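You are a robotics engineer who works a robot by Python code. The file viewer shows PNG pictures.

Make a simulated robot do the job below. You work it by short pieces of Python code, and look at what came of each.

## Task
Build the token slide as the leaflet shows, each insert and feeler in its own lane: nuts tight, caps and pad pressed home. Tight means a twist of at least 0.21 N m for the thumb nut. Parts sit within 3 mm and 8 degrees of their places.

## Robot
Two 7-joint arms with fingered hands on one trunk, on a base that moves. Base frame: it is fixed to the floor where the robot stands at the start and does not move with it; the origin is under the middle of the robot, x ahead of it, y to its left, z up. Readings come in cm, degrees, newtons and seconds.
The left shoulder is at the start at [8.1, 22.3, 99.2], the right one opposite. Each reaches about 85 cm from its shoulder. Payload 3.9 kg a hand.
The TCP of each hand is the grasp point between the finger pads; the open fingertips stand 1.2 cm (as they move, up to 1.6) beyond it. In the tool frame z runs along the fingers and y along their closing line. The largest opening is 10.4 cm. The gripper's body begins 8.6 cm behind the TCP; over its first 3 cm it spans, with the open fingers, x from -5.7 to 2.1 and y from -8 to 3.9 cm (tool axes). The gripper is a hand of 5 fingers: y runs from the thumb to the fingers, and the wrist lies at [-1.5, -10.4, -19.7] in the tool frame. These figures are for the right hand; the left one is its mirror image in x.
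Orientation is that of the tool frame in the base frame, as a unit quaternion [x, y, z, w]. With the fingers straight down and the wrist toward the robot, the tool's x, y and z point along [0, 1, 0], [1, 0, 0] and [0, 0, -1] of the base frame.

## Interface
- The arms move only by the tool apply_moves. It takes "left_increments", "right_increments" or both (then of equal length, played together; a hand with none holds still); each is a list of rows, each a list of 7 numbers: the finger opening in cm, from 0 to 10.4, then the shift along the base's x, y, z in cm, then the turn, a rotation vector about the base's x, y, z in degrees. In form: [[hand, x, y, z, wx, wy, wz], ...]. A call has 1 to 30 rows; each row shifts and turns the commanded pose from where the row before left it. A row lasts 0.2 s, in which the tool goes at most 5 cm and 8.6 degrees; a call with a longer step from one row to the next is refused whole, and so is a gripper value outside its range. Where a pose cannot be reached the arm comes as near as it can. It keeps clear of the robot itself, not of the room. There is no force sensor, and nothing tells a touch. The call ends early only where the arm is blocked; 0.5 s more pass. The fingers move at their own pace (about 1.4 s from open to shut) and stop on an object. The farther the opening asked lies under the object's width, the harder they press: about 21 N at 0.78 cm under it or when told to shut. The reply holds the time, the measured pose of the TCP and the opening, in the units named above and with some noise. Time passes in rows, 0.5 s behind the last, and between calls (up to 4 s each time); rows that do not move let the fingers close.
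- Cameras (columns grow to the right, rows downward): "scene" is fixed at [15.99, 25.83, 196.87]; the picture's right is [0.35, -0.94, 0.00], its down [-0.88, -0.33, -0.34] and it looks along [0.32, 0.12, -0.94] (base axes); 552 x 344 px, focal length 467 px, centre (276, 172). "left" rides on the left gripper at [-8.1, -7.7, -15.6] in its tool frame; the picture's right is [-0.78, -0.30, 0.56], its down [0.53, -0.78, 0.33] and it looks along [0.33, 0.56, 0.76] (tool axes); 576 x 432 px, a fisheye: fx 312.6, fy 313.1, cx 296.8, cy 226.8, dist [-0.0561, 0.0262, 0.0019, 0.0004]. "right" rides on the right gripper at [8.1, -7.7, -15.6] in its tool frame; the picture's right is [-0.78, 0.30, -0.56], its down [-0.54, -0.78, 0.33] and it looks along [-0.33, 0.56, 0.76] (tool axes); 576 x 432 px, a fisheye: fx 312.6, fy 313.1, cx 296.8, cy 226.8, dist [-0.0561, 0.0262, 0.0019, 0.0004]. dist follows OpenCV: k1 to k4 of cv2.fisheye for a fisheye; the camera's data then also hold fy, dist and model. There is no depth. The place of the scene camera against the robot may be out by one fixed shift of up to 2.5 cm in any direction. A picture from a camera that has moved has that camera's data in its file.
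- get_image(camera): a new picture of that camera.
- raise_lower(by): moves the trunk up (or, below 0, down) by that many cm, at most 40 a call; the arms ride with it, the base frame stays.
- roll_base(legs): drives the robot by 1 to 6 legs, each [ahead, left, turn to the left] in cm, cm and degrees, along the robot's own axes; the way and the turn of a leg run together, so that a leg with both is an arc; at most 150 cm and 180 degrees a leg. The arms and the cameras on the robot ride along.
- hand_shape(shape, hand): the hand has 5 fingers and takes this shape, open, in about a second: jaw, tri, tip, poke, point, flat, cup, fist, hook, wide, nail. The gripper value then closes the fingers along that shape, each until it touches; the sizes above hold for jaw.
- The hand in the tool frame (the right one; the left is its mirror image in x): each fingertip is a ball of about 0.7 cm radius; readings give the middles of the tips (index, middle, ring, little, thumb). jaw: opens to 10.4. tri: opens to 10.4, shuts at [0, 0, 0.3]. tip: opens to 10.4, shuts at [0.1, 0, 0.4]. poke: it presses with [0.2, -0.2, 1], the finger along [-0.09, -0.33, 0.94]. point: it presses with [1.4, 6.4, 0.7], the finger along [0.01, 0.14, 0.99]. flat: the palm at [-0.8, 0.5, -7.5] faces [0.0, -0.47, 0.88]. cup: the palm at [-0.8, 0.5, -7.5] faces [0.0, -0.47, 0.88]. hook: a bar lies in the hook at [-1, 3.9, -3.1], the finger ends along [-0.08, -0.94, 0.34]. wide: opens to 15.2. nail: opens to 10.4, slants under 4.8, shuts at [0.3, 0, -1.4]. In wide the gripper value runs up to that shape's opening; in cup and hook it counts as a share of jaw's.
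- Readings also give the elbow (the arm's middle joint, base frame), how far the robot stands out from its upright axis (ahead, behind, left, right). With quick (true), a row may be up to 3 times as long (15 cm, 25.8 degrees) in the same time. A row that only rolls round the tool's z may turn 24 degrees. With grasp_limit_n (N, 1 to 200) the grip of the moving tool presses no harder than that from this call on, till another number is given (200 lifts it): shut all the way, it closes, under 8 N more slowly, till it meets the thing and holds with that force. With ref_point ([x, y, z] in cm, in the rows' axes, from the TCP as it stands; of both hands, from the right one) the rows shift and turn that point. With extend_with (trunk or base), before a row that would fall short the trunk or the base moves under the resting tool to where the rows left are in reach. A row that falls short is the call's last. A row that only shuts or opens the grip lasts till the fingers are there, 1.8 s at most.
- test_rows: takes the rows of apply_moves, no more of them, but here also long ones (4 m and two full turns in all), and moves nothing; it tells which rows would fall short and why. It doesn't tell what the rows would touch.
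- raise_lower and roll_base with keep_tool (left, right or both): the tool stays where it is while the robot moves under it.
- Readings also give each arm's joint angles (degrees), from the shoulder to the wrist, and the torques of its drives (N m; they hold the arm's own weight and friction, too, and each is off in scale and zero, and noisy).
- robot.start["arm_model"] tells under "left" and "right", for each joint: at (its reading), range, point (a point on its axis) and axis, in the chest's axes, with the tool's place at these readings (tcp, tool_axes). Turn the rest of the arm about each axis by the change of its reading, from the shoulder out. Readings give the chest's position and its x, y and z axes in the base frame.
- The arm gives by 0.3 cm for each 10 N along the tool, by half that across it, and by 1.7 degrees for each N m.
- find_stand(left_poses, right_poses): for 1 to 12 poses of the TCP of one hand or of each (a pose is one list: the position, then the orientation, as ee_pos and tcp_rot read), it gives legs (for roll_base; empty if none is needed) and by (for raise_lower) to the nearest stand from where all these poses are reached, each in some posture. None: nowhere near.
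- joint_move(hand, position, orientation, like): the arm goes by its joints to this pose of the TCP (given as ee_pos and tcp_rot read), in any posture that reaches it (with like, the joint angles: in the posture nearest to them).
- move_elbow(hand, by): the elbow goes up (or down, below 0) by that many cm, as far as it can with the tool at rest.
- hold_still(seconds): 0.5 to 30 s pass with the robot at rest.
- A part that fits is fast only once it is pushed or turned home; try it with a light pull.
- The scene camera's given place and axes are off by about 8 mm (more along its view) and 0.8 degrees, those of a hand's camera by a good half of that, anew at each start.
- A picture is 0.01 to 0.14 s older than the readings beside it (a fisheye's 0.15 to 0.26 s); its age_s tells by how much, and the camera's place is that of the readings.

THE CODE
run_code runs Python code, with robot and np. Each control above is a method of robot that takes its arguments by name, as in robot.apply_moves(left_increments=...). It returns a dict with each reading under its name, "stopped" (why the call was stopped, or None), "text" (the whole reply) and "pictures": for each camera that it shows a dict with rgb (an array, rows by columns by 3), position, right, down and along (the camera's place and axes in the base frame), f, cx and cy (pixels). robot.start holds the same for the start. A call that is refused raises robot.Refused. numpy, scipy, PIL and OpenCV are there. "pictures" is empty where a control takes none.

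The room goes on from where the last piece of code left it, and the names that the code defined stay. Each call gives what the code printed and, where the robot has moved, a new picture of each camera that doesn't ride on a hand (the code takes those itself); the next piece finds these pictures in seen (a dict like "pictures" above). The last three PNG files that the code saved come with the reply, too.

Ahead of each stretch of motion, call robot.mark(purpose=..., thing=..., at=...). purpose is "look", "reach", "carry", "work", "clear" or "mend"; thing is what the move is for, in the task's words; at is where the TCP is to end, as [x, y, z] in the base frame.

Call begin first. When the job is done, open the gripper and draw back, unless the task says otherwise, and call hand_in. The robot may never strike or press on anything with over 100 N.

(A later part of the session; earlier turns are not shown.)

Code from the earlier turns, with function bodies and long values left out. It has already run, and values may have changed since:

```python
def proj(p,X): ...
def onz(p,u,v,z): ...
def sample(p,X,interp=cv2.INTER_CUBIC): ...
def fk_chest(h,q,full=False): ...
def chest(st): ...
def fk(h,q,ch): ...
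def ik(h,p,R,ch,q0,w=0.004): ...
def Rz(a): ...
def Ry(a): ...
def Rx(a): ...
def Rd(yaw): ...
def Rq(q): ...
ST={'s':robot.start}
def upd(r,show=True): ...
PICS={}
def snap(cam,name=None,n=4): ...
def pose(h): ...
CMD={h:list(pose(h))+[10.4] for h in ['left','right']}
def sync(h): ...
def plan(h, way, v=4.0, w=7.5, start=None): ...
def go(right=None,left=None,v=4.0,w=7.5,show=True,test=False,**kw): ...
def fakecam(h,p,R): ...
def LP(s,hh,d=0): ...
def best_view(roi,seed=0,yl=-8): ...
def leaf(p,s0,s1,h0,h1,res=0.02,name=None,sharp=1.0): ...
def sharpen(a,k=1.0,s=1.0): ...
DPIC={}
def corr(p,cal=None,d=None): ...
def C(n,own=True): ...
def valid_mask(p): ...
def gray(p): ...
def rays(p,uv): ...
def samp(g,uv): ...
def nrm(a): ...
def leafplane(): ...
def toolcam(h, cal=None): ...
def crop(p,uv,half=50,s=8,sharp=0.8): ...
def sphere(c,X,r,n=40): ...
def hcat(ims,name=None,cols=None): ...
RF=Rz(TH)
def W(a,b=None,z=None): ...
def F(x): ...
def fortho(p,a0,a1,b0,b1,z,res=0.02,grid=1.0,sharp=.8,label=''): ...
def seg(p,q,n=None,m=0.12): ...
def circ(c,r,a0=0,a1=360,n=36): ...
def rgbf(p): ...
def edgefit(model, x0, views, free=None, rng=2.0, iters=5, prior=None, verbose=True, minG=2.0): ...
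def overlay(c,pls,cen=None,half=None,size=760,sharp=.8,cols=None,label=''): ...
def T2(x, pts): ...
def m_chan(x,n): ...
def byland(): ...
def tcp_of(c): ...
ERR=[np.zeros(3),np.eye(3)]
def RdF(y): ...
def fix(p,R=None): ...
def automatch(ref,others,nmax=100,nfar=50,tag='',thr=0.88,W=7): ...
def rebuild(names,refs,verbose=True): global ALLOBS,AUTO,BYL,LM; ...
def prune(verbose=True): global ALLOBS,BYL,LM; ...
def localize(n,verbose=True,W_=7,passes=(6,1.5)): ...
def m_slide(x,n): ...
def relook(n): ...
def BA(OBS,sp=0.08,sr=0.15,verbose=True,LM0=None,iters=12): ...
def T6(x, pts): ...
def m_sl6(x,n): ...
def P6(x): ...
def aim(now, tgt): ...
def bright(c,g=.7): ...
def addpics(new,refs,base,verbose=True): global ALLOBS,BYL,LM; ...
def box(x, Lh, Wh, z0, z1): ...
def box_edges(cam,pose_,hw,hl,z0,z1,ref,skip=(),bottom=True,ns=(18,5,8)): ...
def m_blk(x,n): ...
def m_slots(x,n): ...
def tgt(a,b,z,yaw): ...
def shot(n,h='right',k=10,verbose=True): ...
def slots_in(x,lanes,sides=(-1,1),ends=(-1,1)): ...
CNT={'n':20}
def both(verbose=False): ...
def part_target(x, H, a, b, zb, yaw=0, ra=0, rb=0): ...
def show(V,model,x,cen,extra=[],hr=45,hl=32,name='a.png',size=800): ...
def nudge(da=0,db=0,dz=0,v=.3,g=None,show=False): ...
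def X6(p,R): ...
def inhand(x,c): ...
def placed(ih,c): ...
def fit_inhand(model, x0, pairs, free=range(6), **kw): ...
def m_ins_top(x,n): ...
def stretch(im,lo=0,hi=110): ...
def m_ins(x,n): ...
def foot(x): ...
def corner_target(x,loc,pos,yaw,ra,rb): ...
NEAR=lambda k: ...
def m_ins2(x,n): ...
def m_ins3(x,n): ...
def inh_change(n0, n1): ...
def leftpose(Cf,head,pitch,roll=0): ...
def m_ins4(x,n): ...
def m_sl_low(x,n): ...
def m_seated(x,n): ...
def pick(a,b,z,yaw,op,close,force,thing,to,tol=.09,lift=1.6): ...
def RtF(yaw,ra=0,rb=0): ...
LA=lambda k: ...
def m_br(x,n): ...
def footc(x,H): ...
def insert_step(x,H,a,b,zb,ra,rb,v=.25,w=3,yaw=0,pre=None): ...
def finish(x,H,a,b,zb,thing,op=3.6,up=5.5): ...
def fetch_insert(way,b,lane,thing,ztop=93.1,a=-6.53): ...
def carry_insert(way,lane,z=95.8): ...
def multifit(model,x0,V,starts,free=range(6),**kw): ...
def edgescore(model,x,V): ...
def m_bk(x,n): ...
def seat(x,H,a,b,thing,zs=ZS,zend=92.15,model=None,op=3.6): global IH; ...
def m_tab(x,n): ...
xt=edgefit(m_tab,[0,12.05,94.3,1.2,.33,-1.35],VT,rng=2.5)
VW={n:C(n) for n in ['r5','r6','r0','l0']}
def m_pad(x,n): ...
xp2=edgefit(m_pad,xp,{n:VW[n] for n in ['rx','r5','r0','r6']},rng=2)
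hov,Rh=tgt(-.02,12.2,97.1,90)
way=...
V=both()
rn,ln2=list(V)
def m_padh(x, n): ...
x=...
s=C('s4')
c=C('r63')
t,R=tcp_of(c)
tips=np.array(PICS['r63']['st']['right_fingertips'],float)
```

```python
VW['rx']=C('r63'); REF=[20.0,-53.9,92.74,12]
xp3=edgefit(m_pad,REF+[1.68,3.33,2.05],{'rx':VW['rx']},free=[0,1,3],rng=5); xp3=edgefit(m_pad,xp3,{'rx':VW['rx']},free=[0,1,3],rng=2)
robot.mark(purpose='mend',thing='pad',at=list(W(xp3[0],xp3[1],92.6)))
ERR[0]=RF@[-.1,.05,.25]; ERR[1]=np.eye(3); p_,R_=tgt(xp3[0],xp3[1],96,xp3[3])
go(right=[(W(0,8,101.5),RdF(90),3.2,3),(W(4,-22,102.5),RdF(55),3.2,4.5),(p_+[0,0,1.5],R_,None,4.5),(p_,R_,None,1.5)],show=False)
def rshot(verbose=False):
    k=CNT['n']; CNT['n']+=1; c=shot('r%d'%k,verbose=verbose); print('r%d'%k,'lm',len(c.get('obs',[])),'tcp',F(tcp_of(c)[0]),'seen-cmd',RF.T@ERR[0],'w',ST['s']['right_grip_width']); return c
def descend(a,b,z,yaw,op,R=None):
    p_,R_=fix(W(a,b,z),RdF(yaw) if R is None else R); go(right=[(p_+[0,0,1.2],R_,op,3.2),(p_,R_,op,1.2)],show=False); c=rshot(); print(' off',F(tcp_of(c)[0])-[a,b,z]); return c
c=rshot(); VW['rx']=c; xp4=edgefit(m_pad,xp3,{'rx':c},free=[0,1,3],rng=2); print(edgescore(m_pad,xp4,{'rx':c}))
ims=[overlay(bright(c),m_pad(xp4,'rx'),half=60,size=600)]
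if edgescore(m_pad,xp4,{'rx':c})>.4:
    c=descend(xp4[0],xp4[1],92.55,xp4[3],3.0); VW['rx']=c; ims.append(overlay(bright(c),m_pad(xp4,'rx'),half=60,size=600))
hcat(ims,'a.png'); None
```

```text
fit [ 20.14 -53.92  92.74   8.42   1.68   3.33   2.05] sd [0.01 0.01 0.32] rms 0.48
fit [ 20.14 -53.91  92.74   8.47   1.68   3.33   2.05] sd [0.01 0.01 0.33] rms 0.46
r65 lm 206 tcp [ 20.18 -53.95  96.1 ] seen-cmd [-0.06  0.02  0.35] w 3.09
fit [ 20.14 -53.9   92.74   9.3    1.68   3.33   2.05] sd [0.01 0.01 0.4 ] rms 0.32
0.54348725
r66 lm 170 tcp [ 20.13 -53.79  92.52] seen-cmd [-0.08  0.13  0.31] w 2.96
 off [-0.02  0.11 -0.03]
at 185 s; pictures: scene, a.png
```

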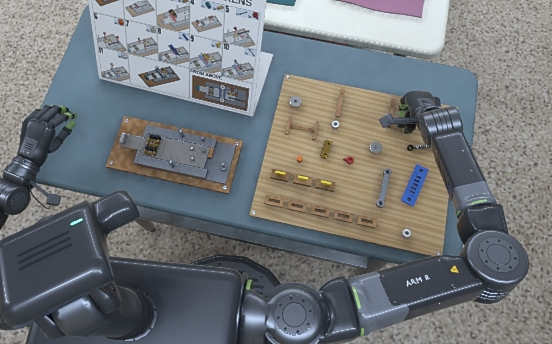

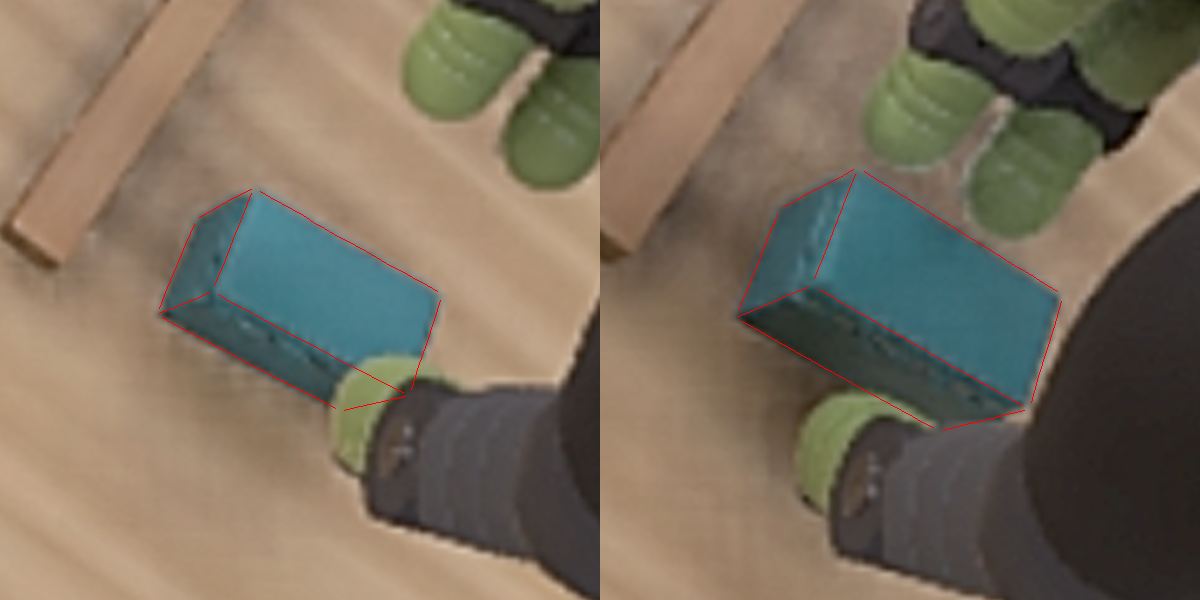

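```python
def grip(close,force,wmin,thing,to,lift=1.6):
    go(right=[(None,None,close)],grasp_limit_n=force,show=False); w=ST['s']['right_grip_width']; print('closed',w,ST['s']['right_fingertips'][0],ST['s']['right_fingertips'][4])
    assert w>wmin,'nothing in the hand'
    robot.mark(purpose='carry',thing=thing,at=list(map(float,to)))
    return [(CMD['right'][0]+[0,0,lift],None,None,.8)]
way=grip(0.5,14,0.95,'pad',W(0,12.2,95.3))
ERR[0]=RF@[0,-.2,.22]; ERR[1]=np.eye(3); hov,Rh=tgt(-.02,12.15,96.9,90)
way+=[(W(17,-48,99),RdF(16),None,4.5),(W(4,-22,102.5),RdF(55),None,4.5),(W(0,6,102),Rh,None,4.5),(hov+[0,0,2],Rh,None,3.5),(hov,Rh,None,1.2)]
go(right=way,show=False)
V=both(); rn,ln2=list(V); t,R=tcp_of(V[rn])
x=multifit(m_padh,np.r_[F(t)+[0,.1,.2],0,0,0,1.68,3.33,2.05],V,[[da,db,dz,0,0,0] for db in (-.1,.05) for dz in (-.1,.1) for da in (0,.12)],rng=2,prior=[1,1,1,3,3,3,1,1,1]); print(footc(x,2.05))
hcat([overlay(bright(V[n]),m_padh(x,n)+m_tab(xt,'l10'),cen=W(0,12.2,95.5),half=50,size=800,sharp=1.2) for n in V],'a.png'); None
```

```text
closed 1.22 [0.88, 1.49, 0.47] [-0.01, -1.4, 0.26]
pic 67 lm 95 131 tcp(F) [-0.05 12.13 97.  ] seen-cmd [-0.03 -0.22  0.32] w 1.14
best 0.54 [ 0.09 12.23 97.22  0.55  1.    0.72]
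[ 0.06 12.27 95.17]
at 192 s; pictures: scene, a.png
```

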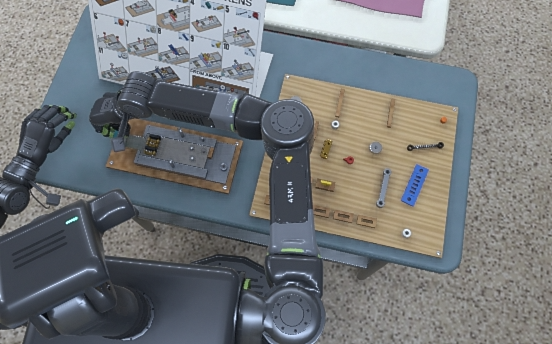

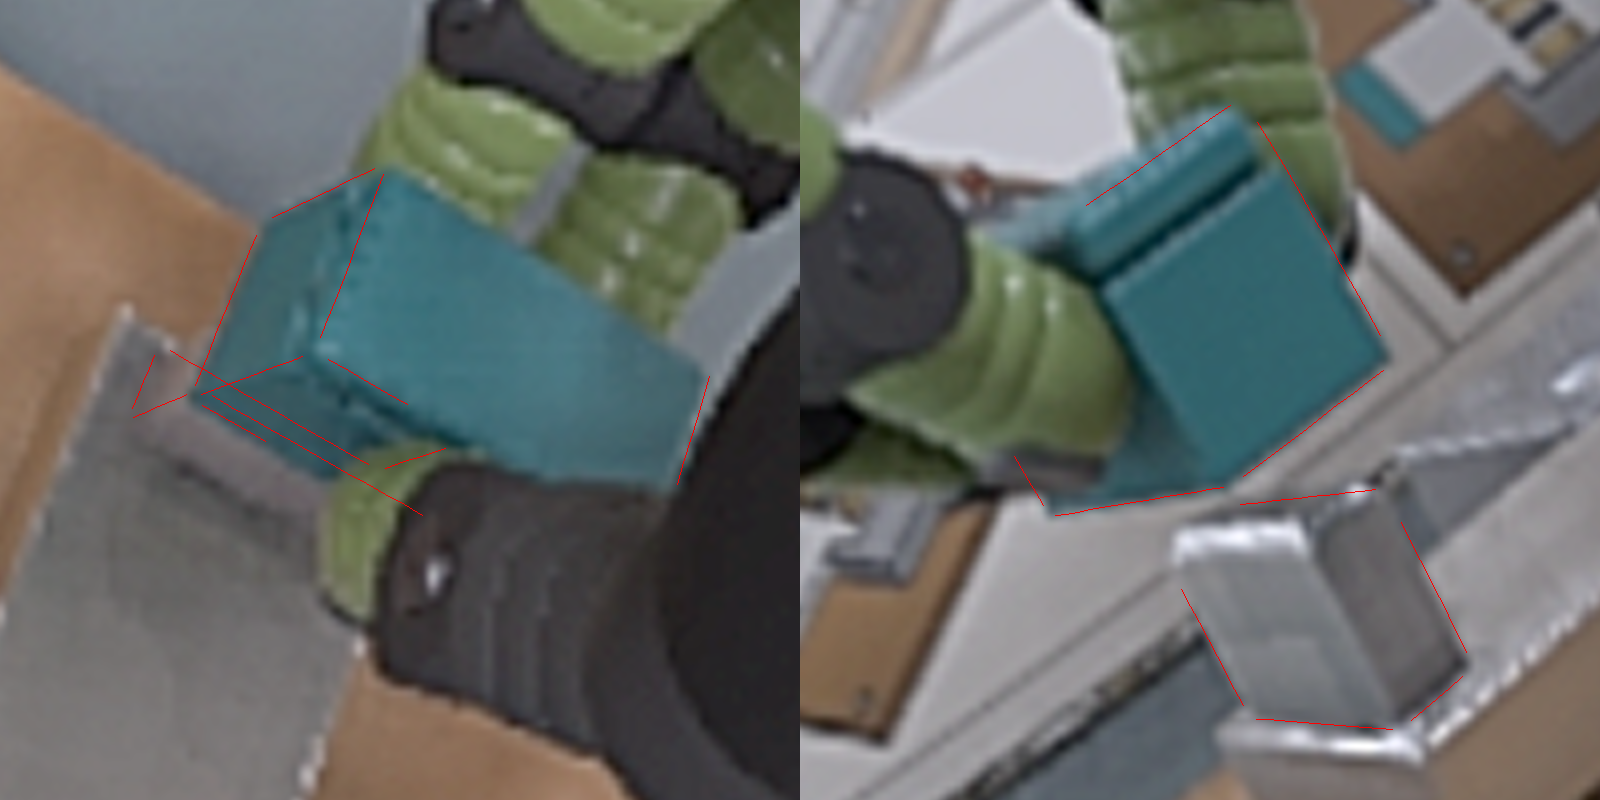

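```python
def m_tab2(x,n):
    a,b,z,hw,hl,zb,ch=x; P_=[a,b,z,0,0,0]; top=[seg((-hw+ch,s*(hl-ch),0),(hw-ch,s*(hl-ch),0),12) for s in (1,)]
    if n=='r64': E=top+[seg((-hw+ch,-hl+ch,0),(-hw+ch,hl-ch,0),4,.05)]
    elif n=='r14': E=[seg((hw-ch,-hl+ch,0),(hw-ch,hl-ch,0),4,.05),seg((-hw,-hl,zb),(-hw,hl,zb),5),seg((-hw,-hl,zb),(-hw,-hl,-.3),5)]
    elif n=='l10': E=[seg((hw,hl,-.25),(hw,hl,zb),8),seg((-hw,-hl,-.25),(-hw,-hl,zb),8),seg((-hw,-hl,zb),(-hw,hl,zb),5)]
    else: E=[seg((hw,hl,-.25),(hw,hl,zb),10),seg((-hw,hl,-.25),(-hw,hl,zb),10),seg((-hw,-hl,-.25),(-hw,-hl,zb),10),seg((-hw,-hl,zb),(-hw,hl,zb),6),seg((-hw,hl,zb),(hw,hl,zb),12),seg((-hw+ch,-hl+ch,0),(hw-ch,-hl+ch,0),10)]
    return [T6(P_,e) for e in E]
VT={n:C(n) for n in ['r64','r14','l10','l64']}
xt2=edgefit(m_tab2,[-.02,12.2,94.45,1.2,.39,-1.48,.1],VT,rng=1.5,prior=[1,1,.1,.1,.1,.05,.05])
hcat([overlay(bright(VT[n]),m_tab2(xt2,n),cen=W(0,12.2,93.7),half=28,size=440,label=n) for n in VT],'a.png')
IH=inhand(x,V[rn])
V,x=insert_step(x,2.05,-0.02,xt2[1],94.65,0,0,v=.3)
```

```text
fit [-0.03 12.22 94.55  1.22  0.4  -1.59  0.07] sd [0.01 0.01 0.02 0.01 0.01 0.03 0.02] rms 0.32
pic 68 lm 92 122 tcp(F) [-0.16 12.1  96.46] seen-cmd [-0.03 -0.24  0.31] w 1.14
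foot [-0.03 12.18 94.64] angles [ 0.08 -0.34  0.18]
at 194 s; pictures: scene, a.png
```

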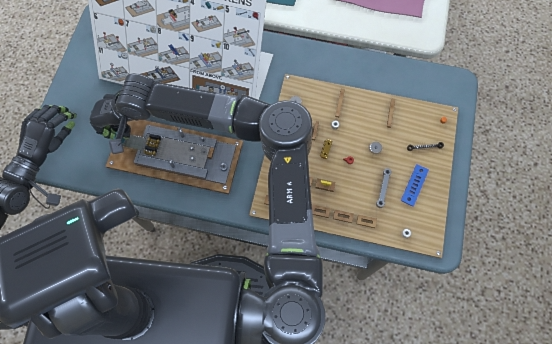

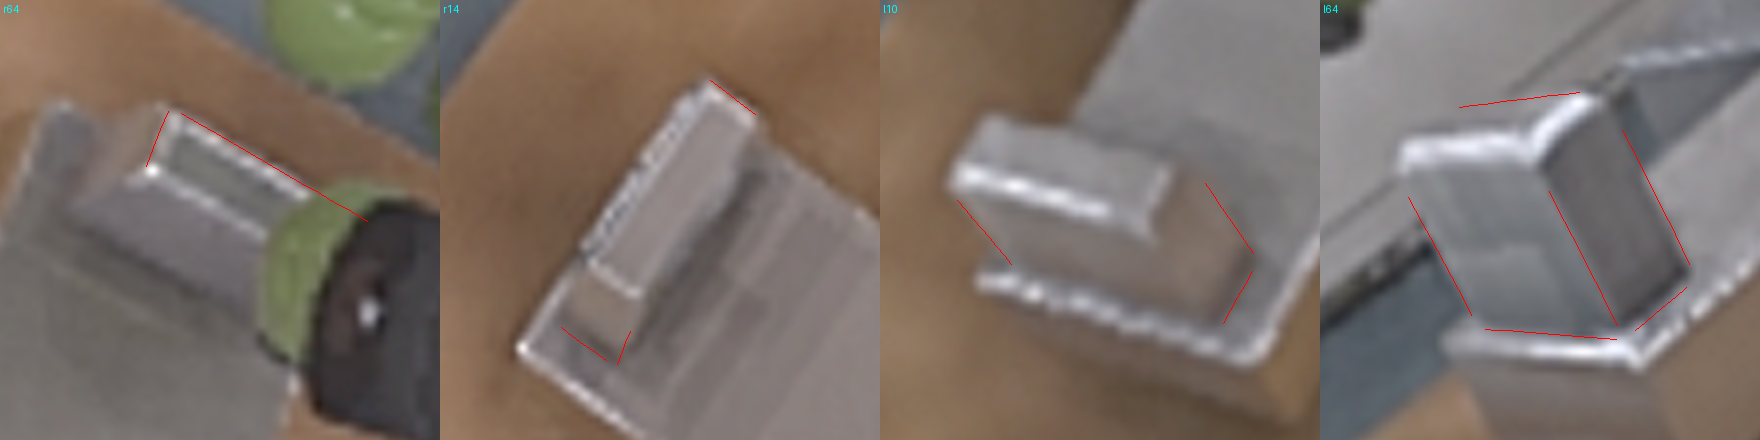

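```python
def handle_drop(ref,n):
    # vertical shift (cm) of the handle's near lower edge between two left pictures
    c0,c1=C(ref),C(n); A,Z=np.meshgrid(np.linspace(9,12.4,40),np.linspace(91.5,92.4,24)); X=W(np.stack([np.full_like(A,-1.72),A,Z],-1))
    T=nrm(samp(gray(PICS[ref]),proj(c0,X))); s=np.linspace(-.5,.2,71); return round(s[np.argmax([(nrm(samp(gray(PICS[n]),proj(c1,X+[0,0,d])))*T).sum() for d in s])],2)
l0=(RF.T@ERR[0])[2]
for zb in (94.2,93.7,93.3):
    V,x=insert_step(x,2.05,-0.03,12.22,zb,0,0,v=.25); rn,ln2=list(V); hd=handle_drop('l67',ln2); lag=(RF.T@ERR[0])[2]-l0; print('   lag %.2f handle %.2f'%(lag,hd))
    if lag>.07 or hd<-.04: break
hcat([overlay(bright(V[n]),m_padh(x,n),cen=W(0,12.2,94.5),half=50,size=700,sharp=1.2) for n in V],'a.png'); None
```

```text
pic 69 lm 97 129 tcp(F) [-0.18 12.11 95.99] seen-cmd [-0.04 -0.24  0.28] w 1.09
foot [-0.03 12.22 94.17] angles [-0.4   0.23 -0.16]
   lag -0.03 handle -0.01
pic 70 lm 87 133 tcp(F) [-0.17 12.09 95.57] seen-cmd [-0.04 -0.27  0.32] w 1.1
foot [-0.04 12.19 93.74] angles [0.12 0.03 0.34]
   lag 0.01 handle -0.01
pic 71 lm 89 123 tcp(F) [-0.17 12.1  95.13] seen-cmd [-0.04 -0.29  0.32] w 1.1
foot [-0.02 12.2  93.31] angles [ 0.17  0.12 -0.12]
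   lag 0.02 handle 0.00
at 198 s; pictures: scene, a.png
```

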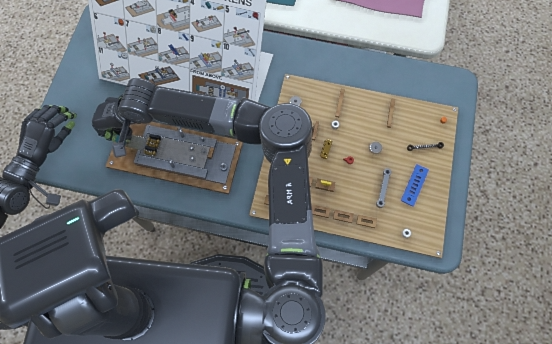

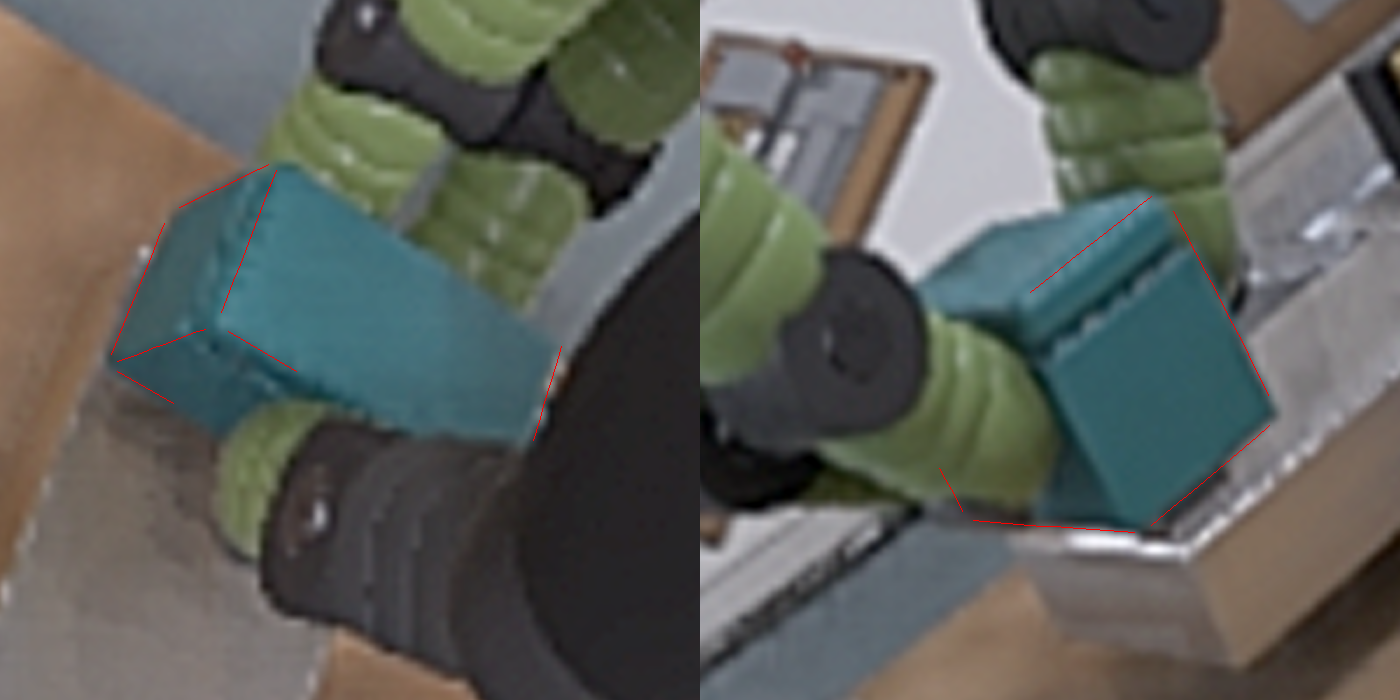

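```python
from PIL import Image
Image.fromarray(np.hstack([PICS['r71']['rgb'] if isinstance(PICS['r71'],dict) else PICS['r71'],PICS['l71']['rgb'] if isinstance(PICS['l71'],dict) else PICS['l71']])).resize((1728,648),Image.LANCZOS).save('now.png')
```

```text
at 198 s; pictures: now.png
```

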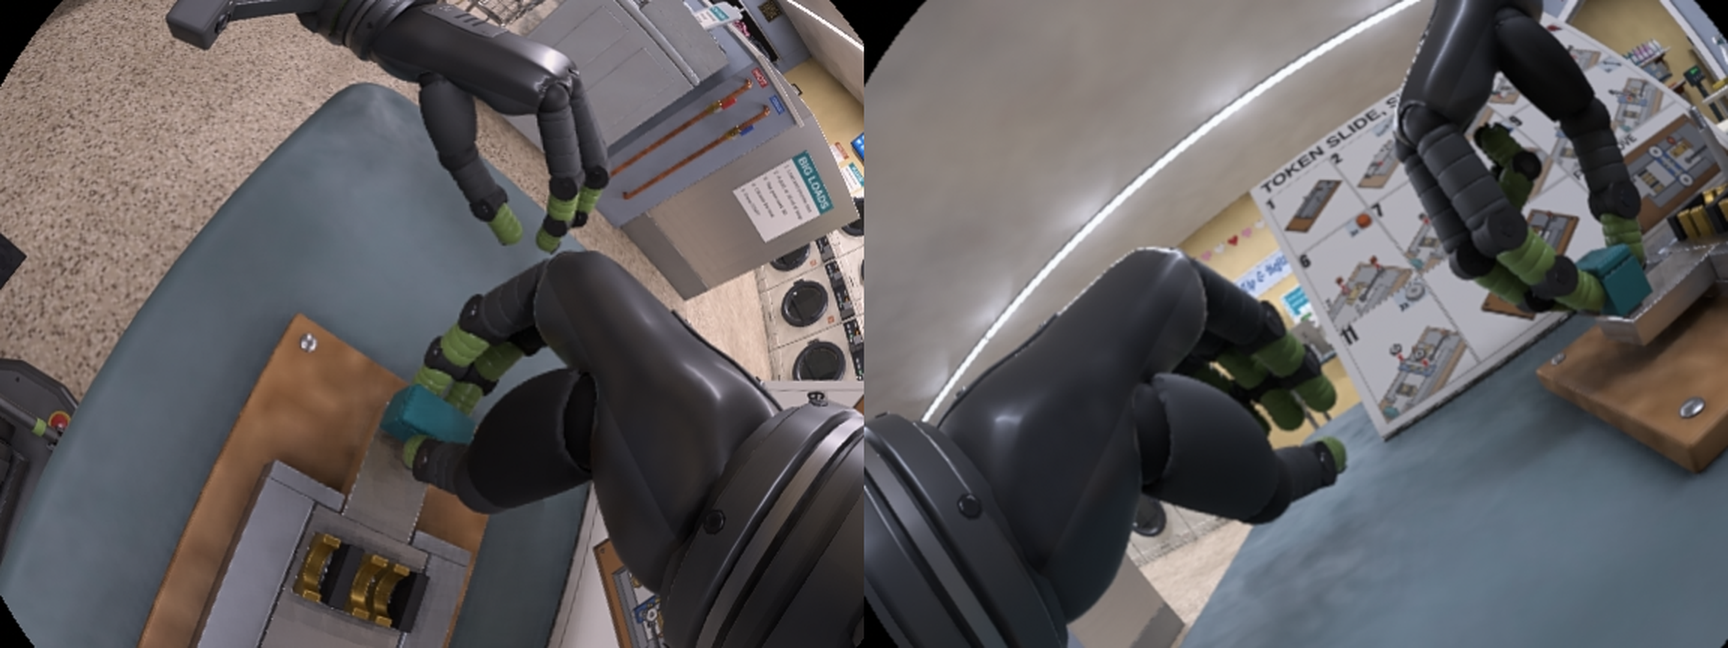

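```python
import os,glob
print(sorted(glob.glob('*.png'),key=os.path.getmtime))
print(list(PICS.keys()))
c=C('l71'); im1,_=crop(c,proj(c,W(-0.03,12.2,93.3)),45,9)
c=C('l67'); im2,_=crop(c,proj(c,W(-0.03,12.2,93.3)),45,9)
hcat([im1,im2],'z.png')
```

```text
['scene.png', 'c.png', 'ov1.png', 'right.png', 'left.png', 'b.png', 'a.png', 'now.png']
['l1', 'r1', 's1', 's0', 'l0', 'r0', 'rB', 's2', 'r2', 'l2', 'r3', 'r4', 'l3', 'r4b', 'l3b', 'r5', 'l4', 's3', 'r6', 'r7', 'r8', 'r9', 'l5', 'r10', 'l6', 'r11', 'l7', 'r12', 'l8', 'r13', 'l9', 'r14', 'l10', 'r15', 'r16', 'r17', 'r18', 'r19', 'l11', 'r20', 'l20', 'r21', 'l21', 'r22', 'l22', 'r23', 'l23', 'r24', 'l24', 'r25', 'l25', 'r26', 'l26', 'r27', 'l27', 'r28', 'l28', 'r29', 'l29', 'r30', 'l30', 'r31', 'l31', 'r32', 'l32', 'r33', 'l33', 'r34', 'l34', 'r35', 'r36', 'l36', 'r37', 'l37', 'r38', 'l38', 'r39', 'l39', 'r40', 'l_chk', 'r41', 'r42', 'l42', 'r43', 'l43', 'r44', 'l44', 'r45', 'l45', 'r46', 'l46', 'r47', 'r48', 'r49', 'l49', 'r50', 'l50', 'r51', 'l51', 'r52', 'l52', 'r53', 'l53', 'r54', 'r55', 'r56', 'l56', 'r57', 'l57', 'r58', 'l58', 'r59', 'l59', 'r60', 'l60', 'r61', 'l61', 'r62', 'r63', 'r64', 'l64', 's4', 'r65', 'r66', 'r67', 'l67', 'r68', 'l68', 'r69', 'l69', 'r70', 'l70', 'r71', 'l71']
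at 198 s; pictures: z.png
```

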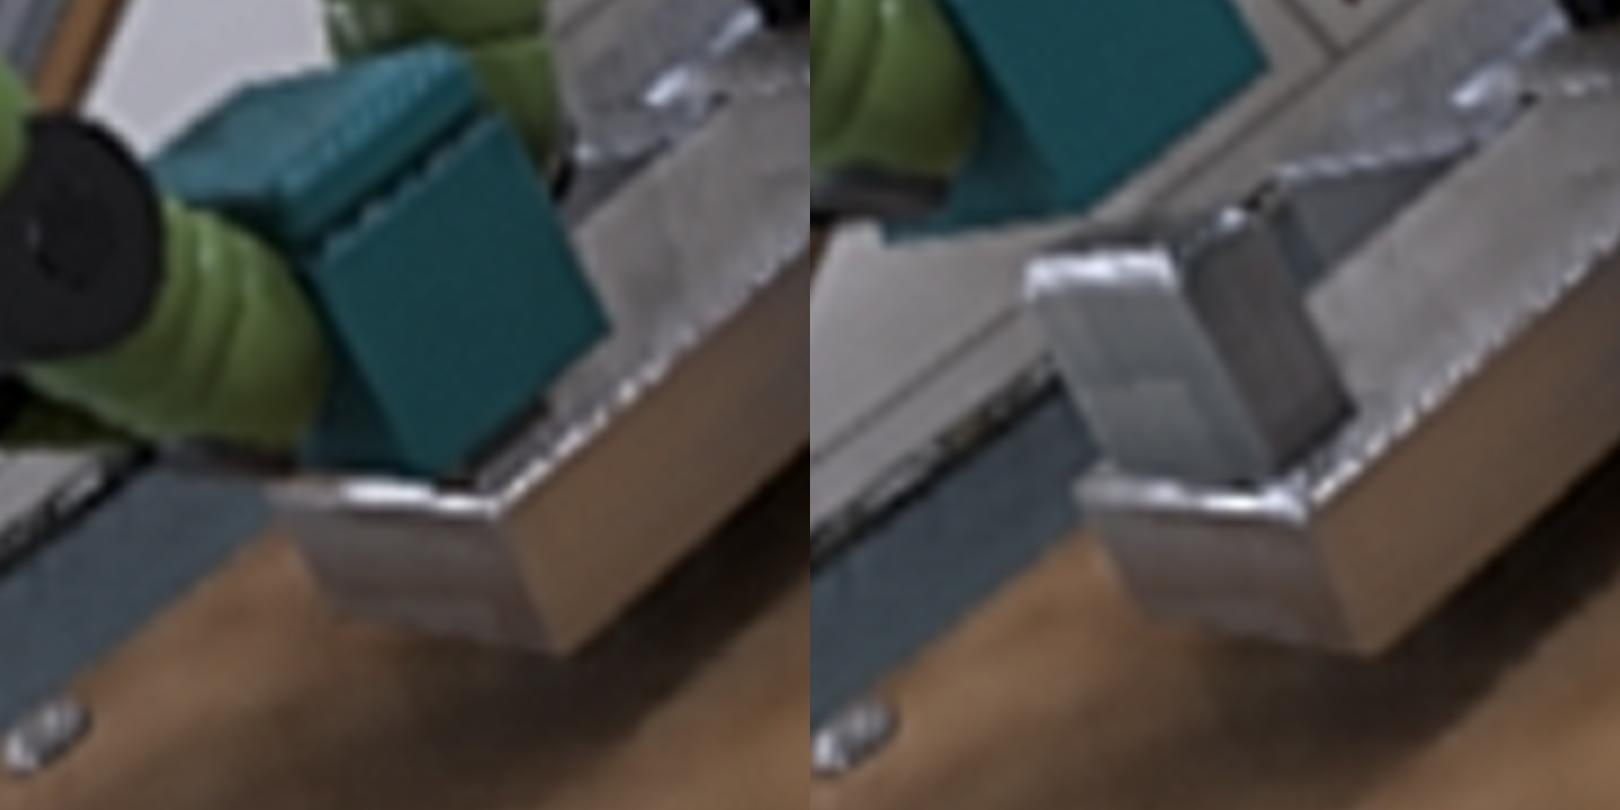

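```python
robot.mark(purpose='work',thing='pad onto the handle tab',at=list(map(float,W(-0.17,12.1,94.9))))
V,x=insert_step(x,2.05,-0.03,12.22,93.08,0,0,v=.12)
rn,ln=list(V); print('drop',handle_drop('l67',ln))
c=V[ln]; im1,_=crop(c,proj(c,W(-0.03,12.2,93.3)),45,9)
c=C('l71'); im2,_=crop(c,proj(c,W(-0.03,12.2,93.3)),45,9)
hcat([im1,im2],'z.png')
```

```text
pic 72 lm 93 121 tcp(F) [-0.17 12.16 94.93] seen-cmd [-0.03 -0.25  0.35] w 1.31
foot [-0.02 12.24 93.1 ] angles [-0.3  -0.46 -0.24]
drop 0.02
at 199 s; pictures: scene, z.png
```

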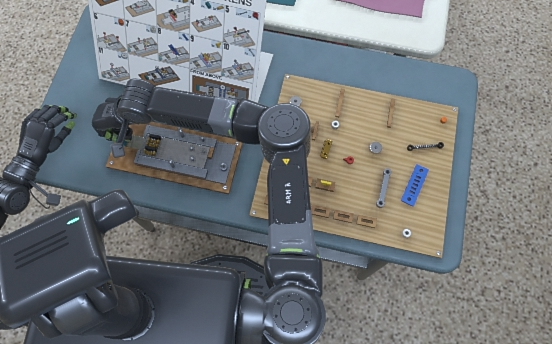

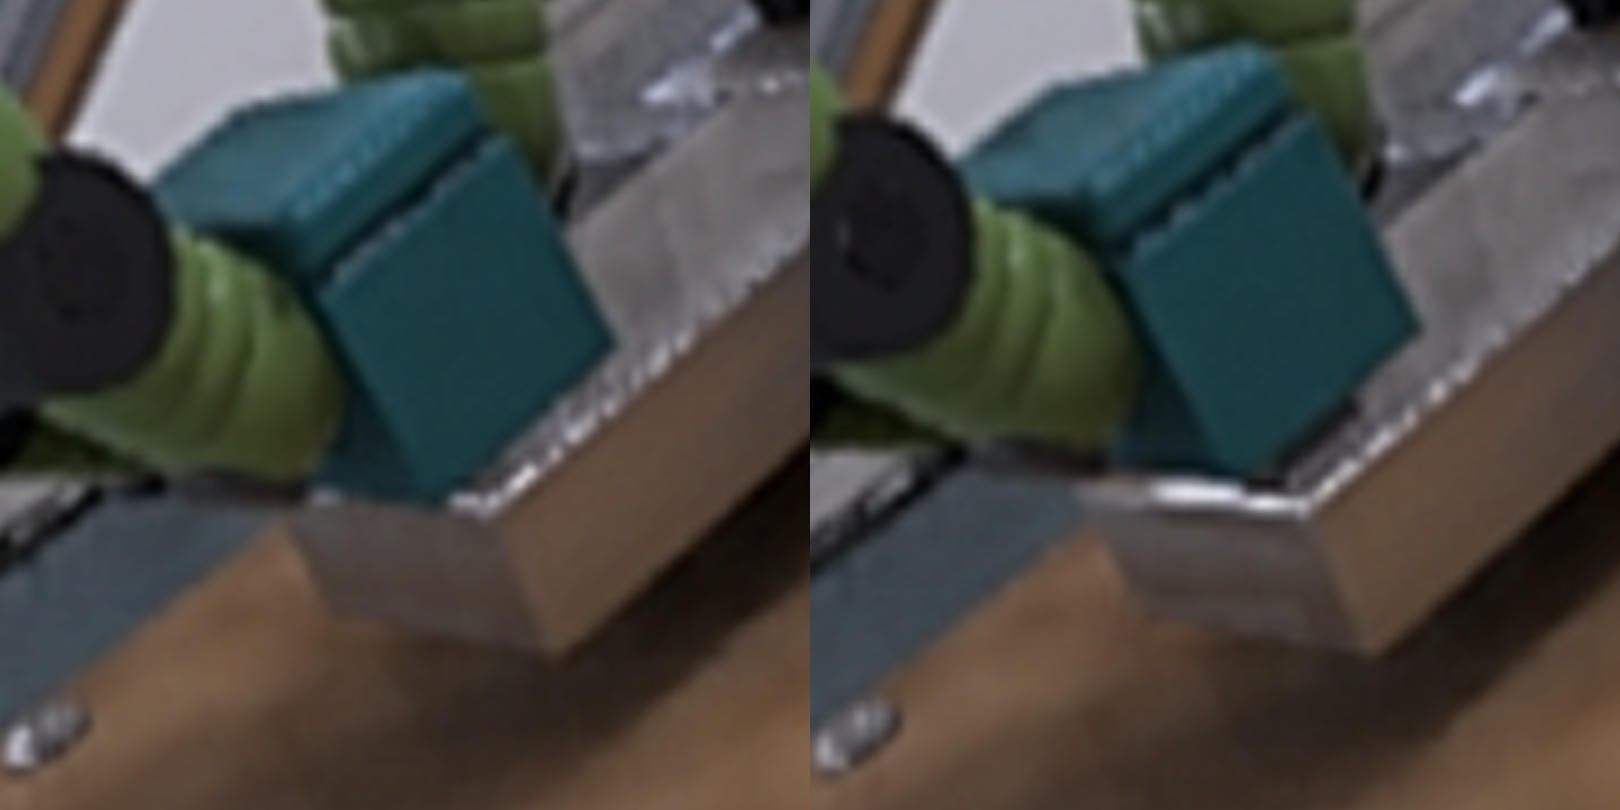

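```python
V,x=insert_step(x,2.05,-0.03,12.23,92.88,0,0,v=.1)
rn,ln=list(V); print('drop',handle_drop('l67',ln))
c=V[ln]; im1,_=crop(c,proj(c,W(-0.03,12.2,93.3)),45,9)
c=C('l72'); im2,_=crop(c,proj(c,W(-0.03,12.2,93.3)),45,9)
hcat([im1,im2],'z.png')
```

```text
pic 73 lm 86 121 tcp(F) [-0.23 12.18 94.83] seen-cmd [-0.09 -0.21  0.47] w 1.3
foot [-0.08 12.28 93.  ] angles [ 0.35  0.14 -0.17]
drop 0.0
at 200 s; pictures: scene, z.png
```

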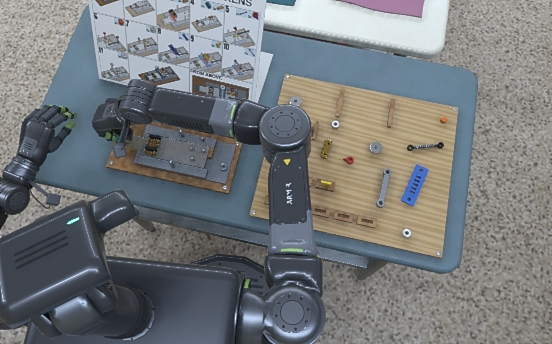

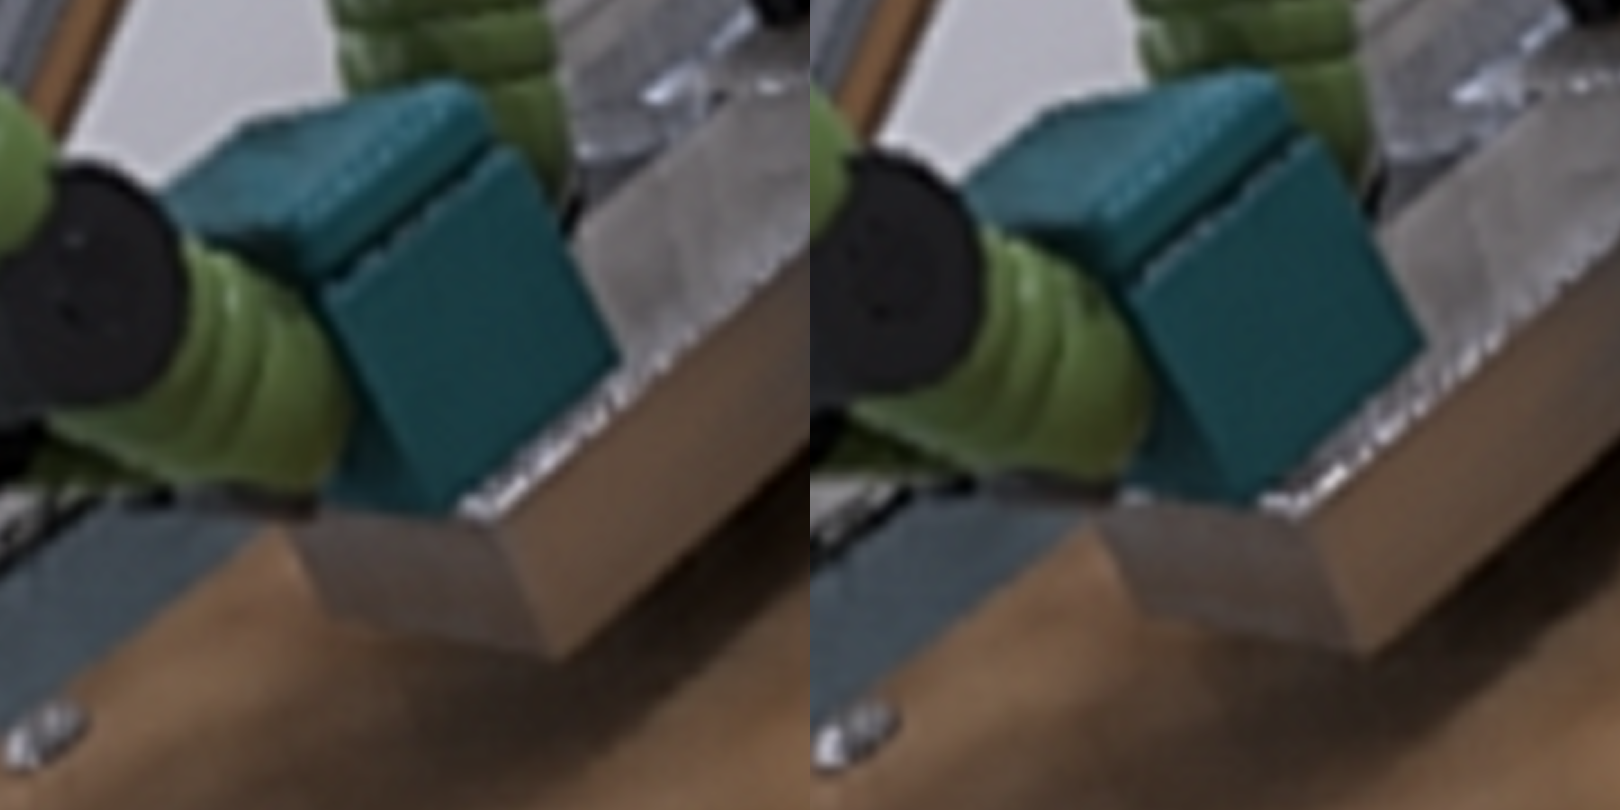

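```python
nudge(0.03,0,-0.15,v=.08)
V=both(); rn,ln=list(V); x2=np.r_[placed(IH,V[rn]),x[6:]]; print('foot',footc(x2,2.05),x2[3:6],'drop',handle_drop('l67',ln))
c=V[ln]; im1,_=crop(c,proj(c,W(-0.03,9,93.3)),75,5.4)
c=C('l73'); im2,_=crop(c,proj(c,W(-0.03,9,93.3)),75,5.4)
hcat([im1,im2],'z.png')
```

```text
pic 74 lm 87 123 tcp(F) [-0.23 12.2  94.77] seen-cmd [-0.12 -0.19  0.56] w 1.3
foot [-0.08 12.3  92.95] [ 0.35  0.13 -0.16] drop -0.05
at 201 s; pictures: scene, z.png
```

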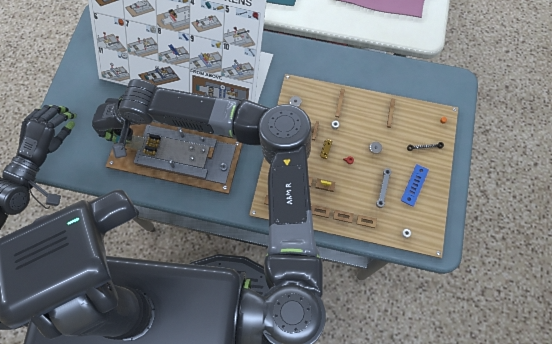

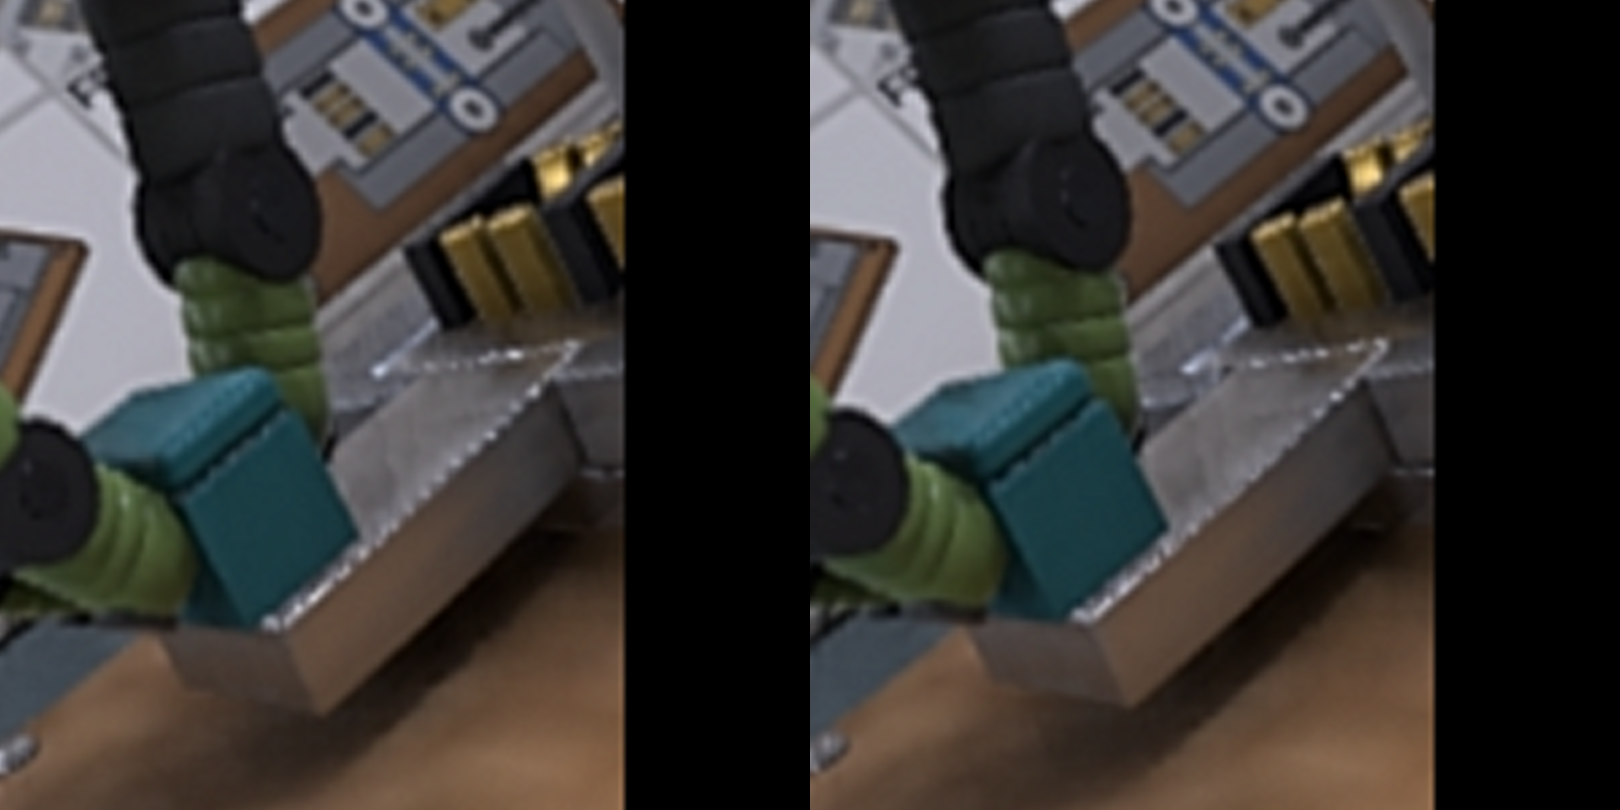

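```python
robot.mark(purpose='work',thing='light pull on the pad to try it',at=list(map(float,W(-0.2,12.15,95.05))))
nudge(0.03,0,0.52,v=.2)
V=both(); rn,ln=list(V); x2=np.r_[placed(IH,V[rn]),x[6:]]; print('foot',footc(x2,2.05),x2[3:6],'drop',handle_drop('l67',ln))
c=V[ln]; im1,_=crop(c,proj(c,W(-0.03,11,93.3)),55,7.4)
c=C('l73'); im2,_=crop(c,proj(c,W(-0.03,11,93.3)),55,7.4)
hcat([im1,im2],'z.png')
```

```text
pic 75 lm 93 121 tcp(F) [-0.16 12.14 94.88] seen-cmd [-0.08 -0.25  0.15] w 1.3
foot [-0.02 12.24 93.05] [ 0.34  0.   -0.07] drop 0.03
at 202 s; pictures: scene, z.png
```

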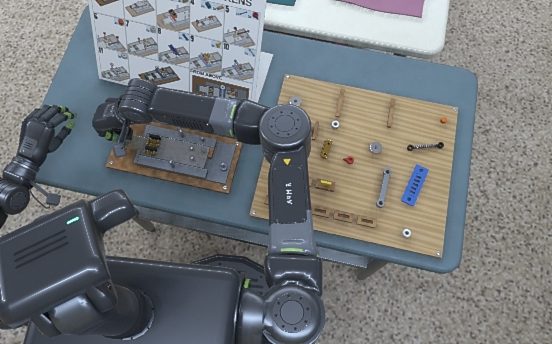

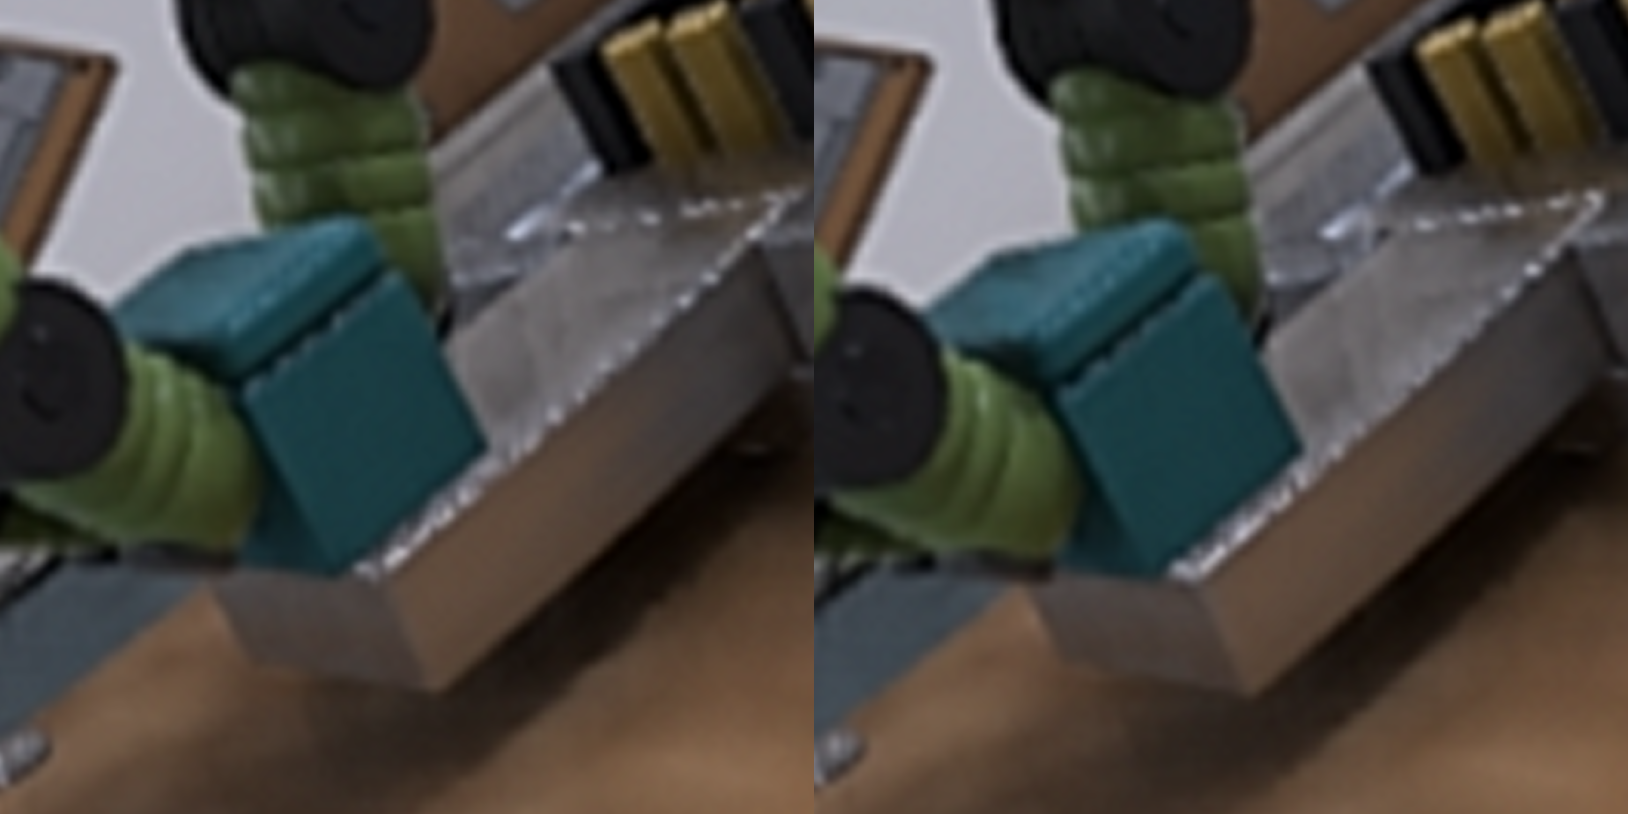

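```python
nudge(0.0,0,0.2,v=.2)
V=both(); rn,ln=list(V); x2=np.r_[placed(IH,V[rn]),x[6:]]; print('foot',footc(x2,2.05),x2[3:6],'drop',handle_drop('l67',ln))
for n in ['r71','r72','r73','r74','r75',rn]:
    s=PICS[n]['st']; print(n,'read-cmd',RF.T@(np.array(s['right_ee_pos'])-PICS[n]['cmd'][0]) if 'right_ee_pos' in s else list(s.keys()), np.round(s.get('right_joint torques',s.get('right_torques',0)),1))
c=V[ln]; im1,_=crop(c,proj(c,W(-0.03,11,93.3)),55,7.4)
c=C('l73'); im2,_=crop(c,proj(c,W(-0.03,11,93.3)),55,7.4)
hcat([im1,im2],'z.png')
```

```text
pic 76 lm 91 118 tcp(F) [-0.15 12.12 95.16] seen-cmd [-0.07 -0.27  0.23] w 1.3
foot [-0.01 12.22 93.33] [ 0.33  0.09 -0.07] drop 0.2
r71 read-cmd [ 0.03 -0.16  0.35] [15.6 -1.5  7.8  1.3  0.   0.7  0. ]
r72 read-cmd [-0.01 -0.06  0.39] [15.8 -2.2  8.1  1.3 -0.   1.   0. ]
r73 read-cmd [-0.   -0.06  0.47] [14.1 -1.6  6.8  1.8  0.2  0.5  0. ]
r74 read-cmd [-0.02 -0.04  0.56] [14.3 -1.8  6.4  1.1 -0.   0.4 -0. ]
r75 read-cmd [ 0.   -0.03  0.05] [16.4 -1.2  9.   1.5  0.1  1.   0. ]
r76 read-cmd [-0.09 -0.02  0.19] [16.5 -1.3  8.9  1.5  0.1  0.9  0. ]
at 204 s; pictures: scene, z.png
```

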